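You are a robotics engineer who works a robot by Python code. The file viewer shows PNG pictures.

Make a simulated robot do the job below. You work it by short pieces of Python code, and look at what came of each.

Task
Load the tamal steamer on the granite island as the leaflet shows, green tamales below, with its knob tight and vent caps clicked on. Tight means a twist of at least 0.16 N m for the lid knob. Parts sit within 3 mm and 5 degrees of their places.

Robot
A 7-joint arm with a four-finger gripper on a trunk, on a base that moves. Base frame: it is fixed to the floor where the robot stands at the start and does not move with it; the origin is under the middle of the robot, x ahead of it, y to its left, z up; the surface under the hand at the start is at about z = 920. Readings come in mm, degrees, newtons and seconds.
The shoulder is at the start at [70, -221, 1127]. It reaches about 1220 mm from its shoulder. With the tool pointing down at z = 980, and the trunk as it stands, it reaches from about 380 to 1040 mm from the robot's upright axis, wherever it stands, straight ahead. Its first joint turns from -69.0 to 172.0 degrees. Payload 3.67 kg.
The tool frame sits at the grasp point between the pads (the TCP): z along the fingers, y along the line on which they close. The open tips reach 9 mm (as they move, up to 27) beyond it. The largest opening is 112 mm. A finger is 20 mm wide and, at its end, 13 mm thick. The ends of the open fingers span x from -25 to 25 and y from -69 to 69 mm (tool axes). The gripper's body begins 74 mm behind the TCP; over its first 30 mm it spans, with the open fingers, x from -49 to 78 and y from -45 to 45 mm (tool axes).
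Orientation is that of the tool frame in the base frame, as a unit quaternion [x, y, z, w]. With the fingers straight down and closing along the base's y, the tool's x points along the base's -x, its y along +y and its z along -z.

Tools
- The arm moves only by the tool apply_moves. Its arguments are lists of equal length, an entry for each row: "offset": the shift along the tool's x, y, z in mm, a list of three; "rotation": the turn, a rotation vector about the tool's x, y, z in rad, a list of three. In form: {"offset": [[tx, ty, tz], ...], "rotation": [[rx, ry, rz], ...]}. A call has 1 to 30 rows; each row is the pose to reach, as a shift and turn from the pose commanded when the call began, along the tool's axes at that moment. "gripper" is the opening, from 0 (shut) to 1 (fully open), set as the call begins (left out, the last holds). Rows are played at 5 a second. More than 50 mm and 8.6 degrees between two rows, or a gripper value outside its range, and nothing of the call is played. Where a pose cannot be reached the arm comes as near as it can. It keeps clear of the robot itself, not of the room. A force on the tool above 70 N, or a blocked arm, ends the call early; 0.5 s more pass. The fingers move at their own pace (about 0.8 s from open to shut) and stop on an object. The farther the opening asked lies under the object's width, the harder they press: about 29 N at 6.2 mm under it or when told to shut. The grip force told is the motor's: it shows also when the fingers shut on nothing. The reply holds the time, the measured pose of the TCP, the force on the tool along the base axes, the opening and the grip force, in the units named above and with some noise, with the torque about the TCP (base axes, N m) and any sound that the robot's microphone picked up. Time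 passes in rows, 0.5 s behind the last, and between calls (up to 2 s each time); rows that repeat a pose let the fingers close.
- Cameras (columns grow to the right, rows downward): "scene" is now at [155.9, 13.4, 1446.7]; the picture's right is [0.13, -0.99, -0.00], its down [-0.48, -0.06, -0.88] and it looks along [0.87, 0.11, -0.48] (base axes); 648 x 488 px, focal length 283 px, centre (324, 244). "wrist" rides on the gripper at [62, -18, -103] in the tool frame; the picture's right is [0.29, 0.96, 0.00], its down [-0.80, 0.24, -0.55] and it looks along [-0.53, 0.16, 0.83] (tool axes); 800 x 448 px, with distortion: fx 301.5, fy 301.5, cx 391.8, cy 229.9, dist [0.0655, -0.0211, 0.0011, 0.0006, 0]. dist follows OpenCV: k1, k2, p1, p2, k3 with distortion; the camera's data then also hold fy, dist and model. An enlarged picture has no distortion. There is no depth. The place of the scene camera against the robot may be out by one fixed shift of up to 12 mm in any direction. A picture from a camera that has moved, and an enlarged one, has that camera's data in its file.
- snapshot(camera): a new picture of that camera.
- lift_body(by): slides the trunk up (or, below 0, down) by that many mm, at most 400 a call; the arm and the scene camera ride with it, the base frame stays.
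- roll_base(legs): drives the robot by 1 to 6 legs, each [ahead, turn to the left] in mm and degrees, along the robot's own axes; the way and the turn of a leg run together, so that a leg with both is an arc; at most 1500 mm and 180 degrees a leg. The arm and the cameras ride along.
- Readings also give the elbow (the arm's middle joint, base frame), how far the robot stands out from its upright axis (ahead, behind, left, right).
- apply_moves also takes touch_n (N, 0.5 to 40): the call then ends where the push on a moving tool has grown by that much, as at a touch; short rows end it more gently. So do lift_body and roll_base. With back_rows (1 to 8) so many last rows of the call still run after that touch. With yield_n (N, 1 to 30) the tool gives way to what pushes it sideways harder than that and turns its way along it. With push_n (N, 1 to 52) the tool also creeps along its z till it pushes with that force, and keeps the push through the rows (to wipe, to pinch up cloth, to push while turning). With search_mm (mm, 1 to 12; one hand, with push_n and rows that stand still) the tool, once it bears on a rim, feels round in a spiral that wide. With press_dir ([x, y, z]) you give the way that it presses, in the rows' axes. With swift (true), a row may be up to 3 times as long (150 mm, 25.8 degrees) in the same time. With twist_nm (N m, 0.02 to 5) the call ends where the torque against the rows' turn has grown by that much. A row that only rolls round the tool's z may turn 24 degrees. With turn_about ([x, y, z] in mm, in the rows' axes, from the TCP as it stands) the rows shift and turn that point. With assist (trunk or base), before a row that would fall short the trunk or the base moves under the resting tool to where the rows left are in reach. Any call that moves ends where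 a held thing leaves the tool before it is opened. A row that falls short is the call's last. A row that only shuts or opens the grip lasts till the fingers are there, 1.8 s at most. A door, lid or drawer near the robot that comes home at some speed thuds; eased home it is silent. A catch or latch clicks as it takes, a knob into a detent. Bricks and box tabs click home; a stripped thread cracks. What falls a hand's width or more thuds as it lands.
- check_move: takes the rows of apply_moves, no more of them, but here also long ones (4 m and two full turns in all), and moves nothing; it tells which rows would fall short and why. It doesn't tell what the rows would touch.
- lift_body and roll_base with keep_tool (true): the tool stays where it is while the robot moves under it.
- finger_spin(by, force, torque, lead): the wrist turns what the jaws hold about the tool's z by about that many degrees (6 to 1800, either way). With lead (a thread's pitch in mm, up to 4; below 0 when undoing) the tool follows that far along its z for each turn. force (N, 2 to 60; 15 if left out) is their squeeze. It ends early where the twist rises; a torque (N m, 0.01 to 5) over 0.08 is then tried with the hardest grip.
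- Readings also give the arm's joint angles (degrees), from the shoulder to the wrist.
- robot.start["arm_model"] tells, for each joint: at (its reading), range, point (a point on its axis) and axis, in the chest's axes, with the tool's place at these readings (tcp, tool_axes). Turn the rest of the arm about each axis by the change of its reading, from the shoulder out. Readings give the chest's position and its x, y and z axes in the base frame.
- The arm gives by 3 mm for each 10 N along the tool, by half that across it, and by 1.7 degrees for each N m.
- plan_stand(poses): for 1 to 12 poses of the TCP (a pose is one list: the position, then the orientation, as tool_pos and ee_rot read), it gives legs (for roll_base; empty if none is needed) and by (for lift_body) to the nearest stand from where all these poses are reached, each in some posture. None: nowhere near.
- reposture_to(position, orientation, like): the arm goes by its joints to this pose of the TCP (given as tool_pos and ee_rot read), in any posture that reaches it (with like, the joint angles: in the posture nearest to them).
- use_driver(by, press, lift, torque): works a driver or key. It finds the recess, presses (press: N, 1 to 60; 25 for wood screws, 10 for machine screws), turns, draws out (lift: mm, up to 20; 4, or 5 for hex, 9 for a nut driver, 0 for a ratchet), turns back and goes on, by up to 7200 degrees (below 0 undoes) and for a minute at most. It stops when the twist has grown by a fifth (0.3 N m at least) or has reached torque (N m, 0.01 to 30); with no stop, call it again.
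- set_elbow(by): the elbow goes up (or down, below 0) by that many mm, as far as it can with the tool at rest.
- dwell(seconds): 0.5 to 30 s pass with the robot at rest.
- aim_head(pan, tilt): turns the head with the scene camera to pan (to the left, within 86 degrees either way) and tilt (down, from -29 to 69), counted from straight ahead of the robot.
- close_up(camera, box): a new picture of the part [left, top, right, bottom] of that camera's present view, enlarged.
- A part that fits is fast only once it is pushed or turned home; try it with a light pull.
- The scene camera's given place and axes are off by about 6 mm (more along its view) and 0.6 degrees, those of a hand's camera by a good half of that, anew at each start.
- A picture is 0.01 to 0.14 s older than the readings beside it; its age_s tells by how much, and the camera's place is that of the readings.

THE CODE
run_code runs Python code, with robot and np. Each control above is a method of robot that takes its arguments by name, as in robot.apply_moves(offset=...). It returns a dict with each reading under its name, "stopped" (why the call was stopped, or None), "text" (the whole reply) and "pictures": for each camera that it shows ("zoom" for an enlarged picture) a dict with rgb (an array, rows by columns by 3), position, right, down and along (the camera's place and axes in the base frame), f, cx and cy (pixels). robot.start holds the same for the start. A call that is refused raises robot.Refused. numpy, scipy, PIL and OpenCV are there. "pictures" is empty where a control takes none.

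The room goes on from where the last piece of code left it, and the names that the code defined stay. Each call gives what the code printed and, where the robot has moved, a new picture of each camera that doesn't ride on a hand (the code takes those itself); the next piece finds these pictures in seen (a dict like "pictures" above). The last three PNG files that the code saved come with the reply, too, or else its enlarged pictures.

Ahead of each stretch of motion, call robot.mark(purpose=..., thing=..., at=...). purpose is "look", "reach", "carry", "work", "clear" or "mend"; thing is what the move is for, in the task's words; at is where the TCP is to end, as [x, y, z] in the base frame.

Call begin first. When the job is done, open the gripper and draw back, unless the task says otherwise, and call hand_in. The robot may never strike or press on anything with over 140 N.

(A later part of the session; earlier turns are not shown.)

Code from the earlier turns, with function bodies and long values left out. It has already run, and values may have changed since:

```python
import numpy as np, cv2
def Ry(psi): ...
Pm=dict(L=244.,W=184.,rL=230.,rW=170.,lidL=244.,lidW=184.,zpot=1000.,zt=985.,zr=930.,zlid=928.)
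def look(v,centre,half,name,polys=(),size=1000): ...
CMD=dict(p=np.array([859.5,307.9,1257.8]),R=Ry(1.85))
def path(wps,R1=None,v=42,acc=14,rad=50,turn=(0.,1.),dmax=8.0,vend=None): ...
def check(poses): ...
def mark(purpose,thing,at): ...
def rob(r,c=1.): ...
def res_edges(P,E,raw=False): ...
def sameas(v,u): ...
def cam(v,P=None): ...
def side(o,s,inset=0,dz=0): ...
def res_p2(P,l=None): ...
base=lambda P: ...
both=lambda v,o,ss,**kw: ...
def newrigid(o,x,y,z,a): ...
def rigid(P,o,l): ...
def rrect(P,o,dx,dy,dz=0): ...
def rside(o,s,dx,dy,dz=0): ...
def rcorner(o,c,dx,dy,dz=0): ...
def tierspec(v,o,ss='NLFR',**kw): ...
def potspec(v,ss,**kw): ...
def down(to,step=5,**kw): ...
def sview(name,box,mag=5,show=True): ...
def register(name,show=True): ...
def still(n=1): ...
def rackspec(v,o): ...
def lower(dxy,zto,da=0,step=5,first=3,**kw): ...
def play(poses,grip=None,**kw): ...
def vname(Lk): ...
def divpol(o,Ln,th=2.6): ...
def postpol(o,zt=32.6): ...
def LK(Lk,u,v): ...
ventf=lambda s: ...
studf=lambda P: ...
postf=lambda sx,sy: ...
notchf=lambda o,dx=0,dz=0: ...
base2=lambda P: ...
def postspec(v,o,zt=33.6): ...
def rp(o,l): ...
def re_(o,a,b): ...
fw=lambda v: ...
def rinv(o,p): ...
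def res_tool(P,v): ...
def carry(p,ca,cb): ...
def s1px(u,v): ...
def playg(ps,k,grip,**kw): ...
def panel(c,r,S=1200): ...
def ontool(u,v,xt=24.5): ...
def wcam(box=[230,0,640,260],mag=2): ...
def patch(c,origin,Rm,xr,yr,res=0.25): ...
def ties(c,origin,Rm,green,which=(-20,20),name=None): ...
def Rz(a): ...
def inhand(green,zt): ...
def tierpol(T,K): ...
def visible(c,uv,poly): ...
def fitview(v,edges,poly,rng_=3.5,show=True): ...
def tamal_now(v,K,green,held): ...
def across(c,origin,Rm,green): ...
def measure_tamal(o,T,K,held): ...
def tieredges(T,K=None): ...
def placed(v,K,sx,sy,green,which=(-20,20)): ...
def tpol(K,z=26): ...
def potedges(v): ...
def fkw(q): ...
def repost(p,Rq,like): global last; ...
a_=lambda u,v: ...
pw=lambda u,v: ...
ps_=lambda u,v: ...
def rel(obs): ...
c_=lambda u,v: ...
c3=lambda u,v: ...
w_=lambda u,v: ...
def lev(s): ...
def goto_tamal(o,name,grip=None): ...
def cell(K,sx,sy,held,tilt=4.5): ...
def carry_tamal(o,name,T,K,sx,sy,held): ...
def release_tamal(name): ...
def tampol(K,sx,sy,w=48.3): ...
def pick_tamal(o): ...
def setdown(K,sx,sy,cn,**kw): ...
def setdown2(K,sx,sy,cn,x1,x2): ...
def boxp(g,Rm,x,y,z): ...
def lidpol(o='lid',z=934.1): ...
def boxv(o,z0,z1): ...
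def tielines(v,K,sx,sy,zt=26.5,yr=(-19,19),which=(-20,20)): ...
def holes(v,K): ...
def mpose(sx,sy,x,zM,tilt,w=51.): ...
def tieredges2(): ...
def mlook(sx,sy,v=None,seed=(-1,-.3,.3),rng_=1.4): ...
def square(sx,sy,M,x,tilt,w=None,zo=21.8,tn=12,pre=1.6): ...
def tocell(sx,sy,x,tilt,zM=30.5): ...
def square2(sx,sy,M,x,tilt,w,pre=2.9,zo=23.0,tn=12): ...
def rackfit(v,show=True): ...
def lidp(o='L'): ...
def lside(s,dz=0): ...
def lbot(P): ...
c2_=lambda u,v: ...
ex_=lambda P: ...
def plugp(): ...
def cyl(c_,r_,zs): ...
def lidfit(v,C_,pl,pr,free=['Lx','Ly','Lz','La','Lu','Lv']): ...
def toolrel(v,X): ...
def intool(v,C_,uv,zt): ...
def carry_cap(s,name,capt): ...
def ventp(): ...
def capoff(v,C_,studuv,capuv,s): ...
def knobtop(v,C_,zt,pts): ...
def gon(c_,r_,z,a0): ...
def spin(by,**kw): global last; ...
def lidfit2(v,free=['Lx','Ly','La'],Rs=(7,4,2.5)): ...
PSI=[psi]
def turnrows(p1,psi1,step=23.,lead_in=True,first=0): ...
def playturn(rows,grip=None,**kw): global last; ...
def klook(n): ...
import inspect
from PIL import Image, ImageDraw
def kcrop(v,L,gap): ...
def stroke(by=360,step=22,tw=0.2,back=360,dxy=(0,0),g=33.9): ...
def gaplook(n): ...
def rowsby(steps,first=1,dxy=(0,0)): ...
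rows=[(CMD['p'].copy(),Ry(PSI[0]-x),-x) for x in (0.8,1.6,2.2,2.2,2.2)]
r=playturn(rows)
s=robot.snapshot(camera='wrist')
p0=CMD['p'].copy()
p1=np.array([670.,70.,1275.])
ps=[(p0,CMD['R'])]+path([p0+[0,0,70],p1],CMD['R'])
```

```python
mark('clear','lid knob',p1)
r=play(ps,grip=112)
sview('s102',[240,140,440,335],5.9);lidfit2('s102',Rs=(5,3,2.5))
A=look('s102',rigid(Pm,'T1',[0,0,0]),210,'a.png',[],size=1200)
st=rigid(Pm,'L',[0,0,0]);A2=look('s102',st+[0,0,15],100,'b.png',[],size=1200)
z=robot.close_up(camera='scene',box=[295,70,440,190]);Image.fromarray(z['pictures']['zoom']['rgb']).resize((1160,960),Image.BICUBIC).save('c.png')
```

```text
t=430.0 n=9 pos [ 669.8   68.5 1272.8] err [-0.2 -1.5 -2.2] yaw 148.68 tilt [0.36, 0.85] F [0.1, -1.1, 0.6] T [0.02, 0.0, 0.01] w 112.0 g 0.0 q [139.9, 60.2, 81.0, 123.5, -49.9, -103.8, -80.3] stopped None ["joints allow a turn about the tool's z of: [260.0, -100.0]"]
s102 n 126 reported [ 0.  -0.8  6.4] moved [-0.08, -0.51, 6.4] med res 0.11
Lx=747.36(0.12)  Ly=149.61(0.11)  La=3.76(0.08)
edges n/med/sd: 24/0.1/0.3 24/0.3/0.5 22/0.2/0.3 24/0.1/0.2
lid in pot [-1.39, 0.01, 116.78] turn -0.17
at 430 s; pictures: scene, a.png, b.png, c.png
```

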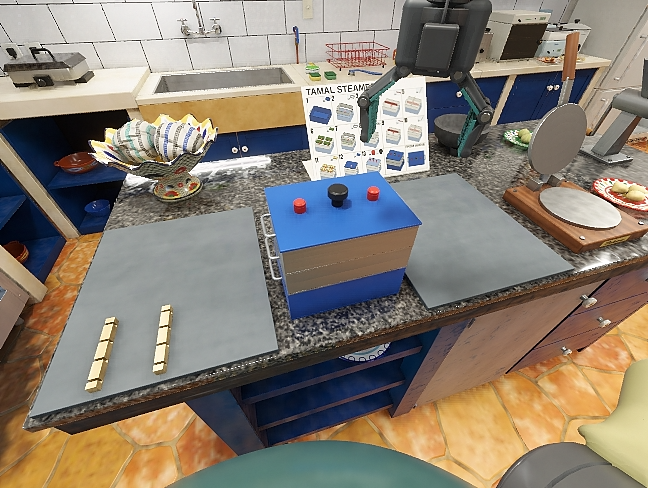

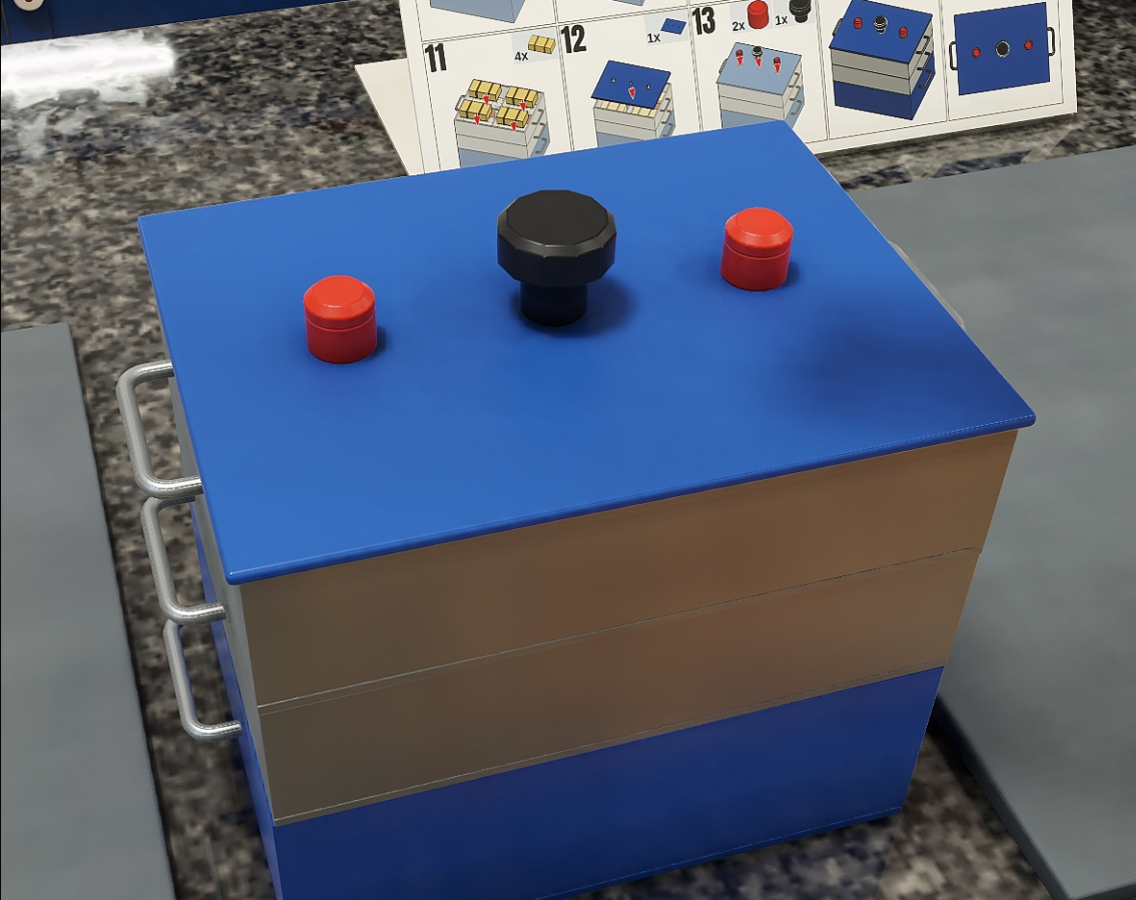

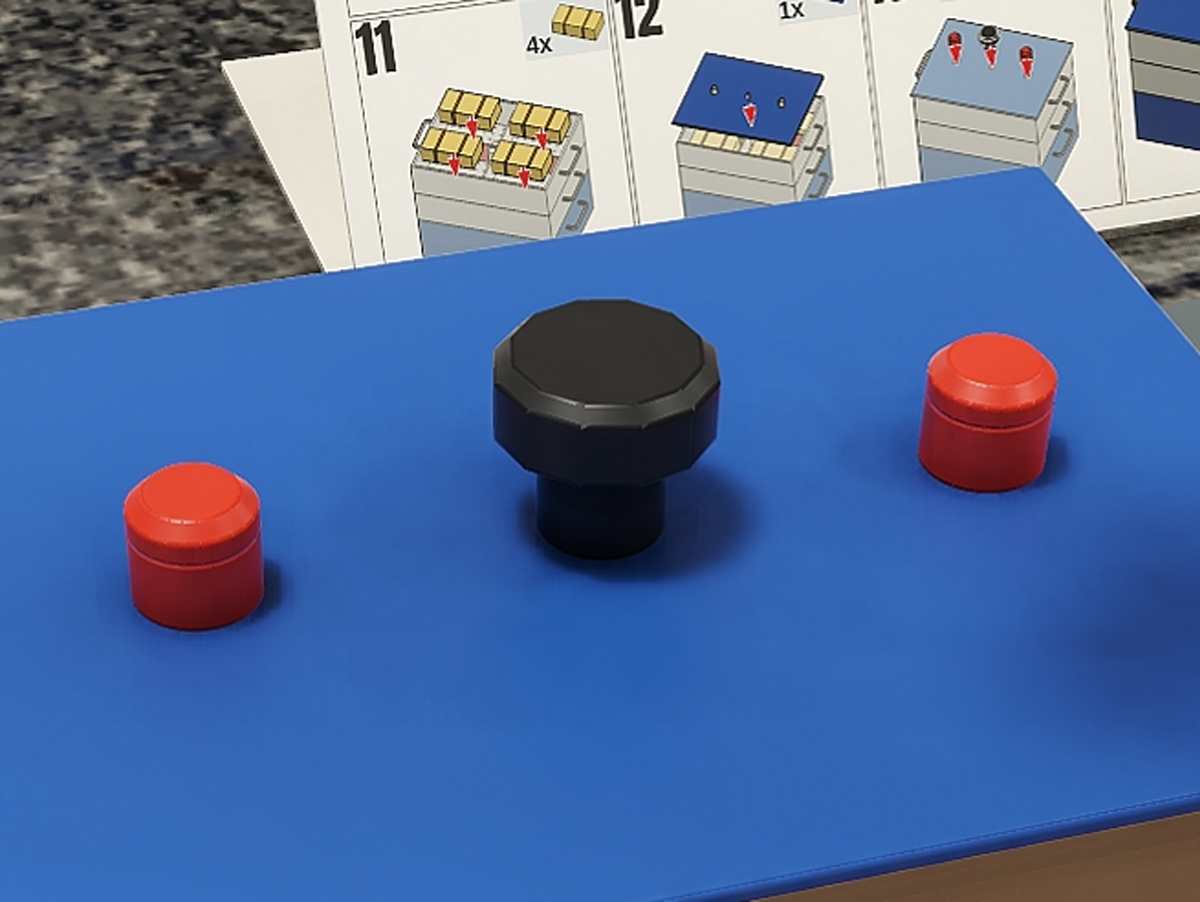

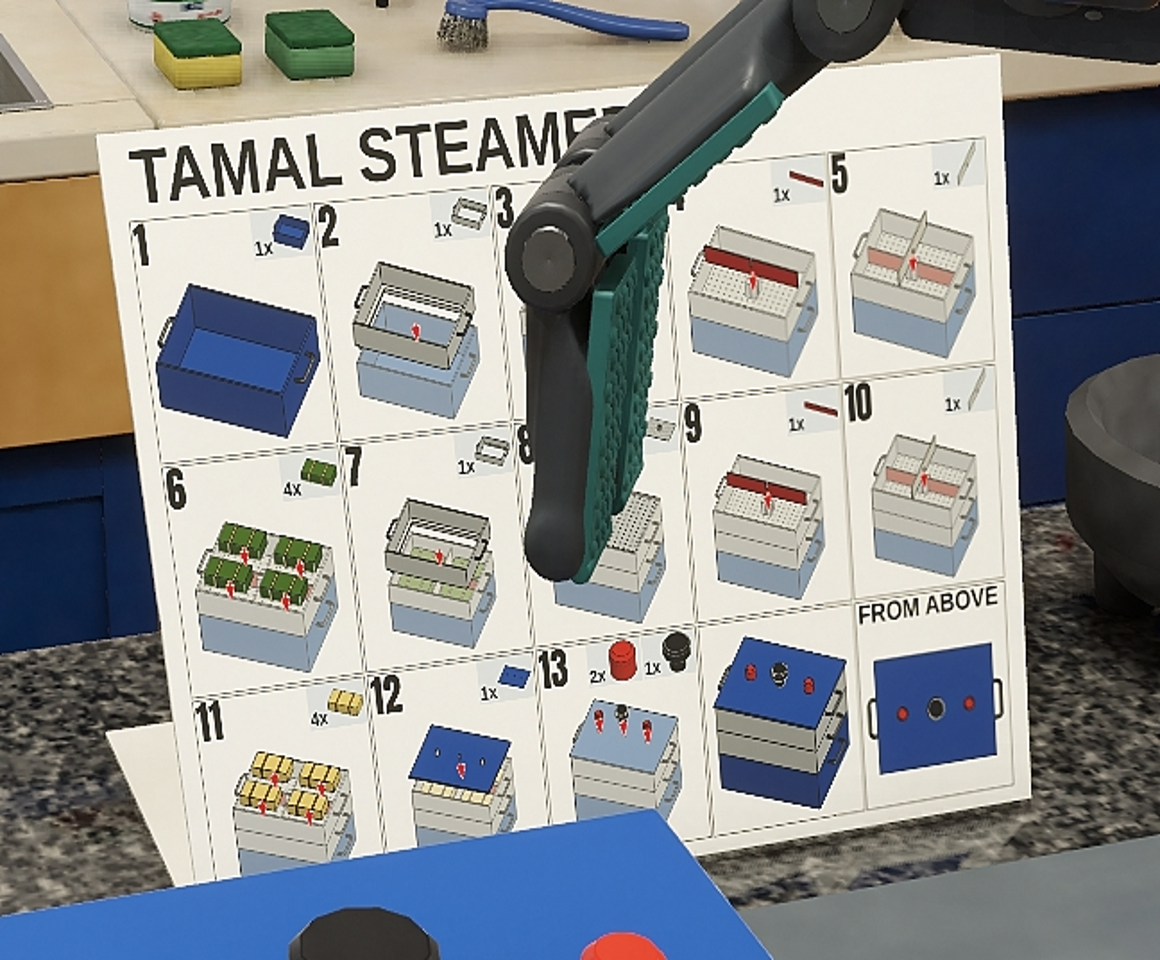

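Request:
hand_in()

```text
Handed in.
```

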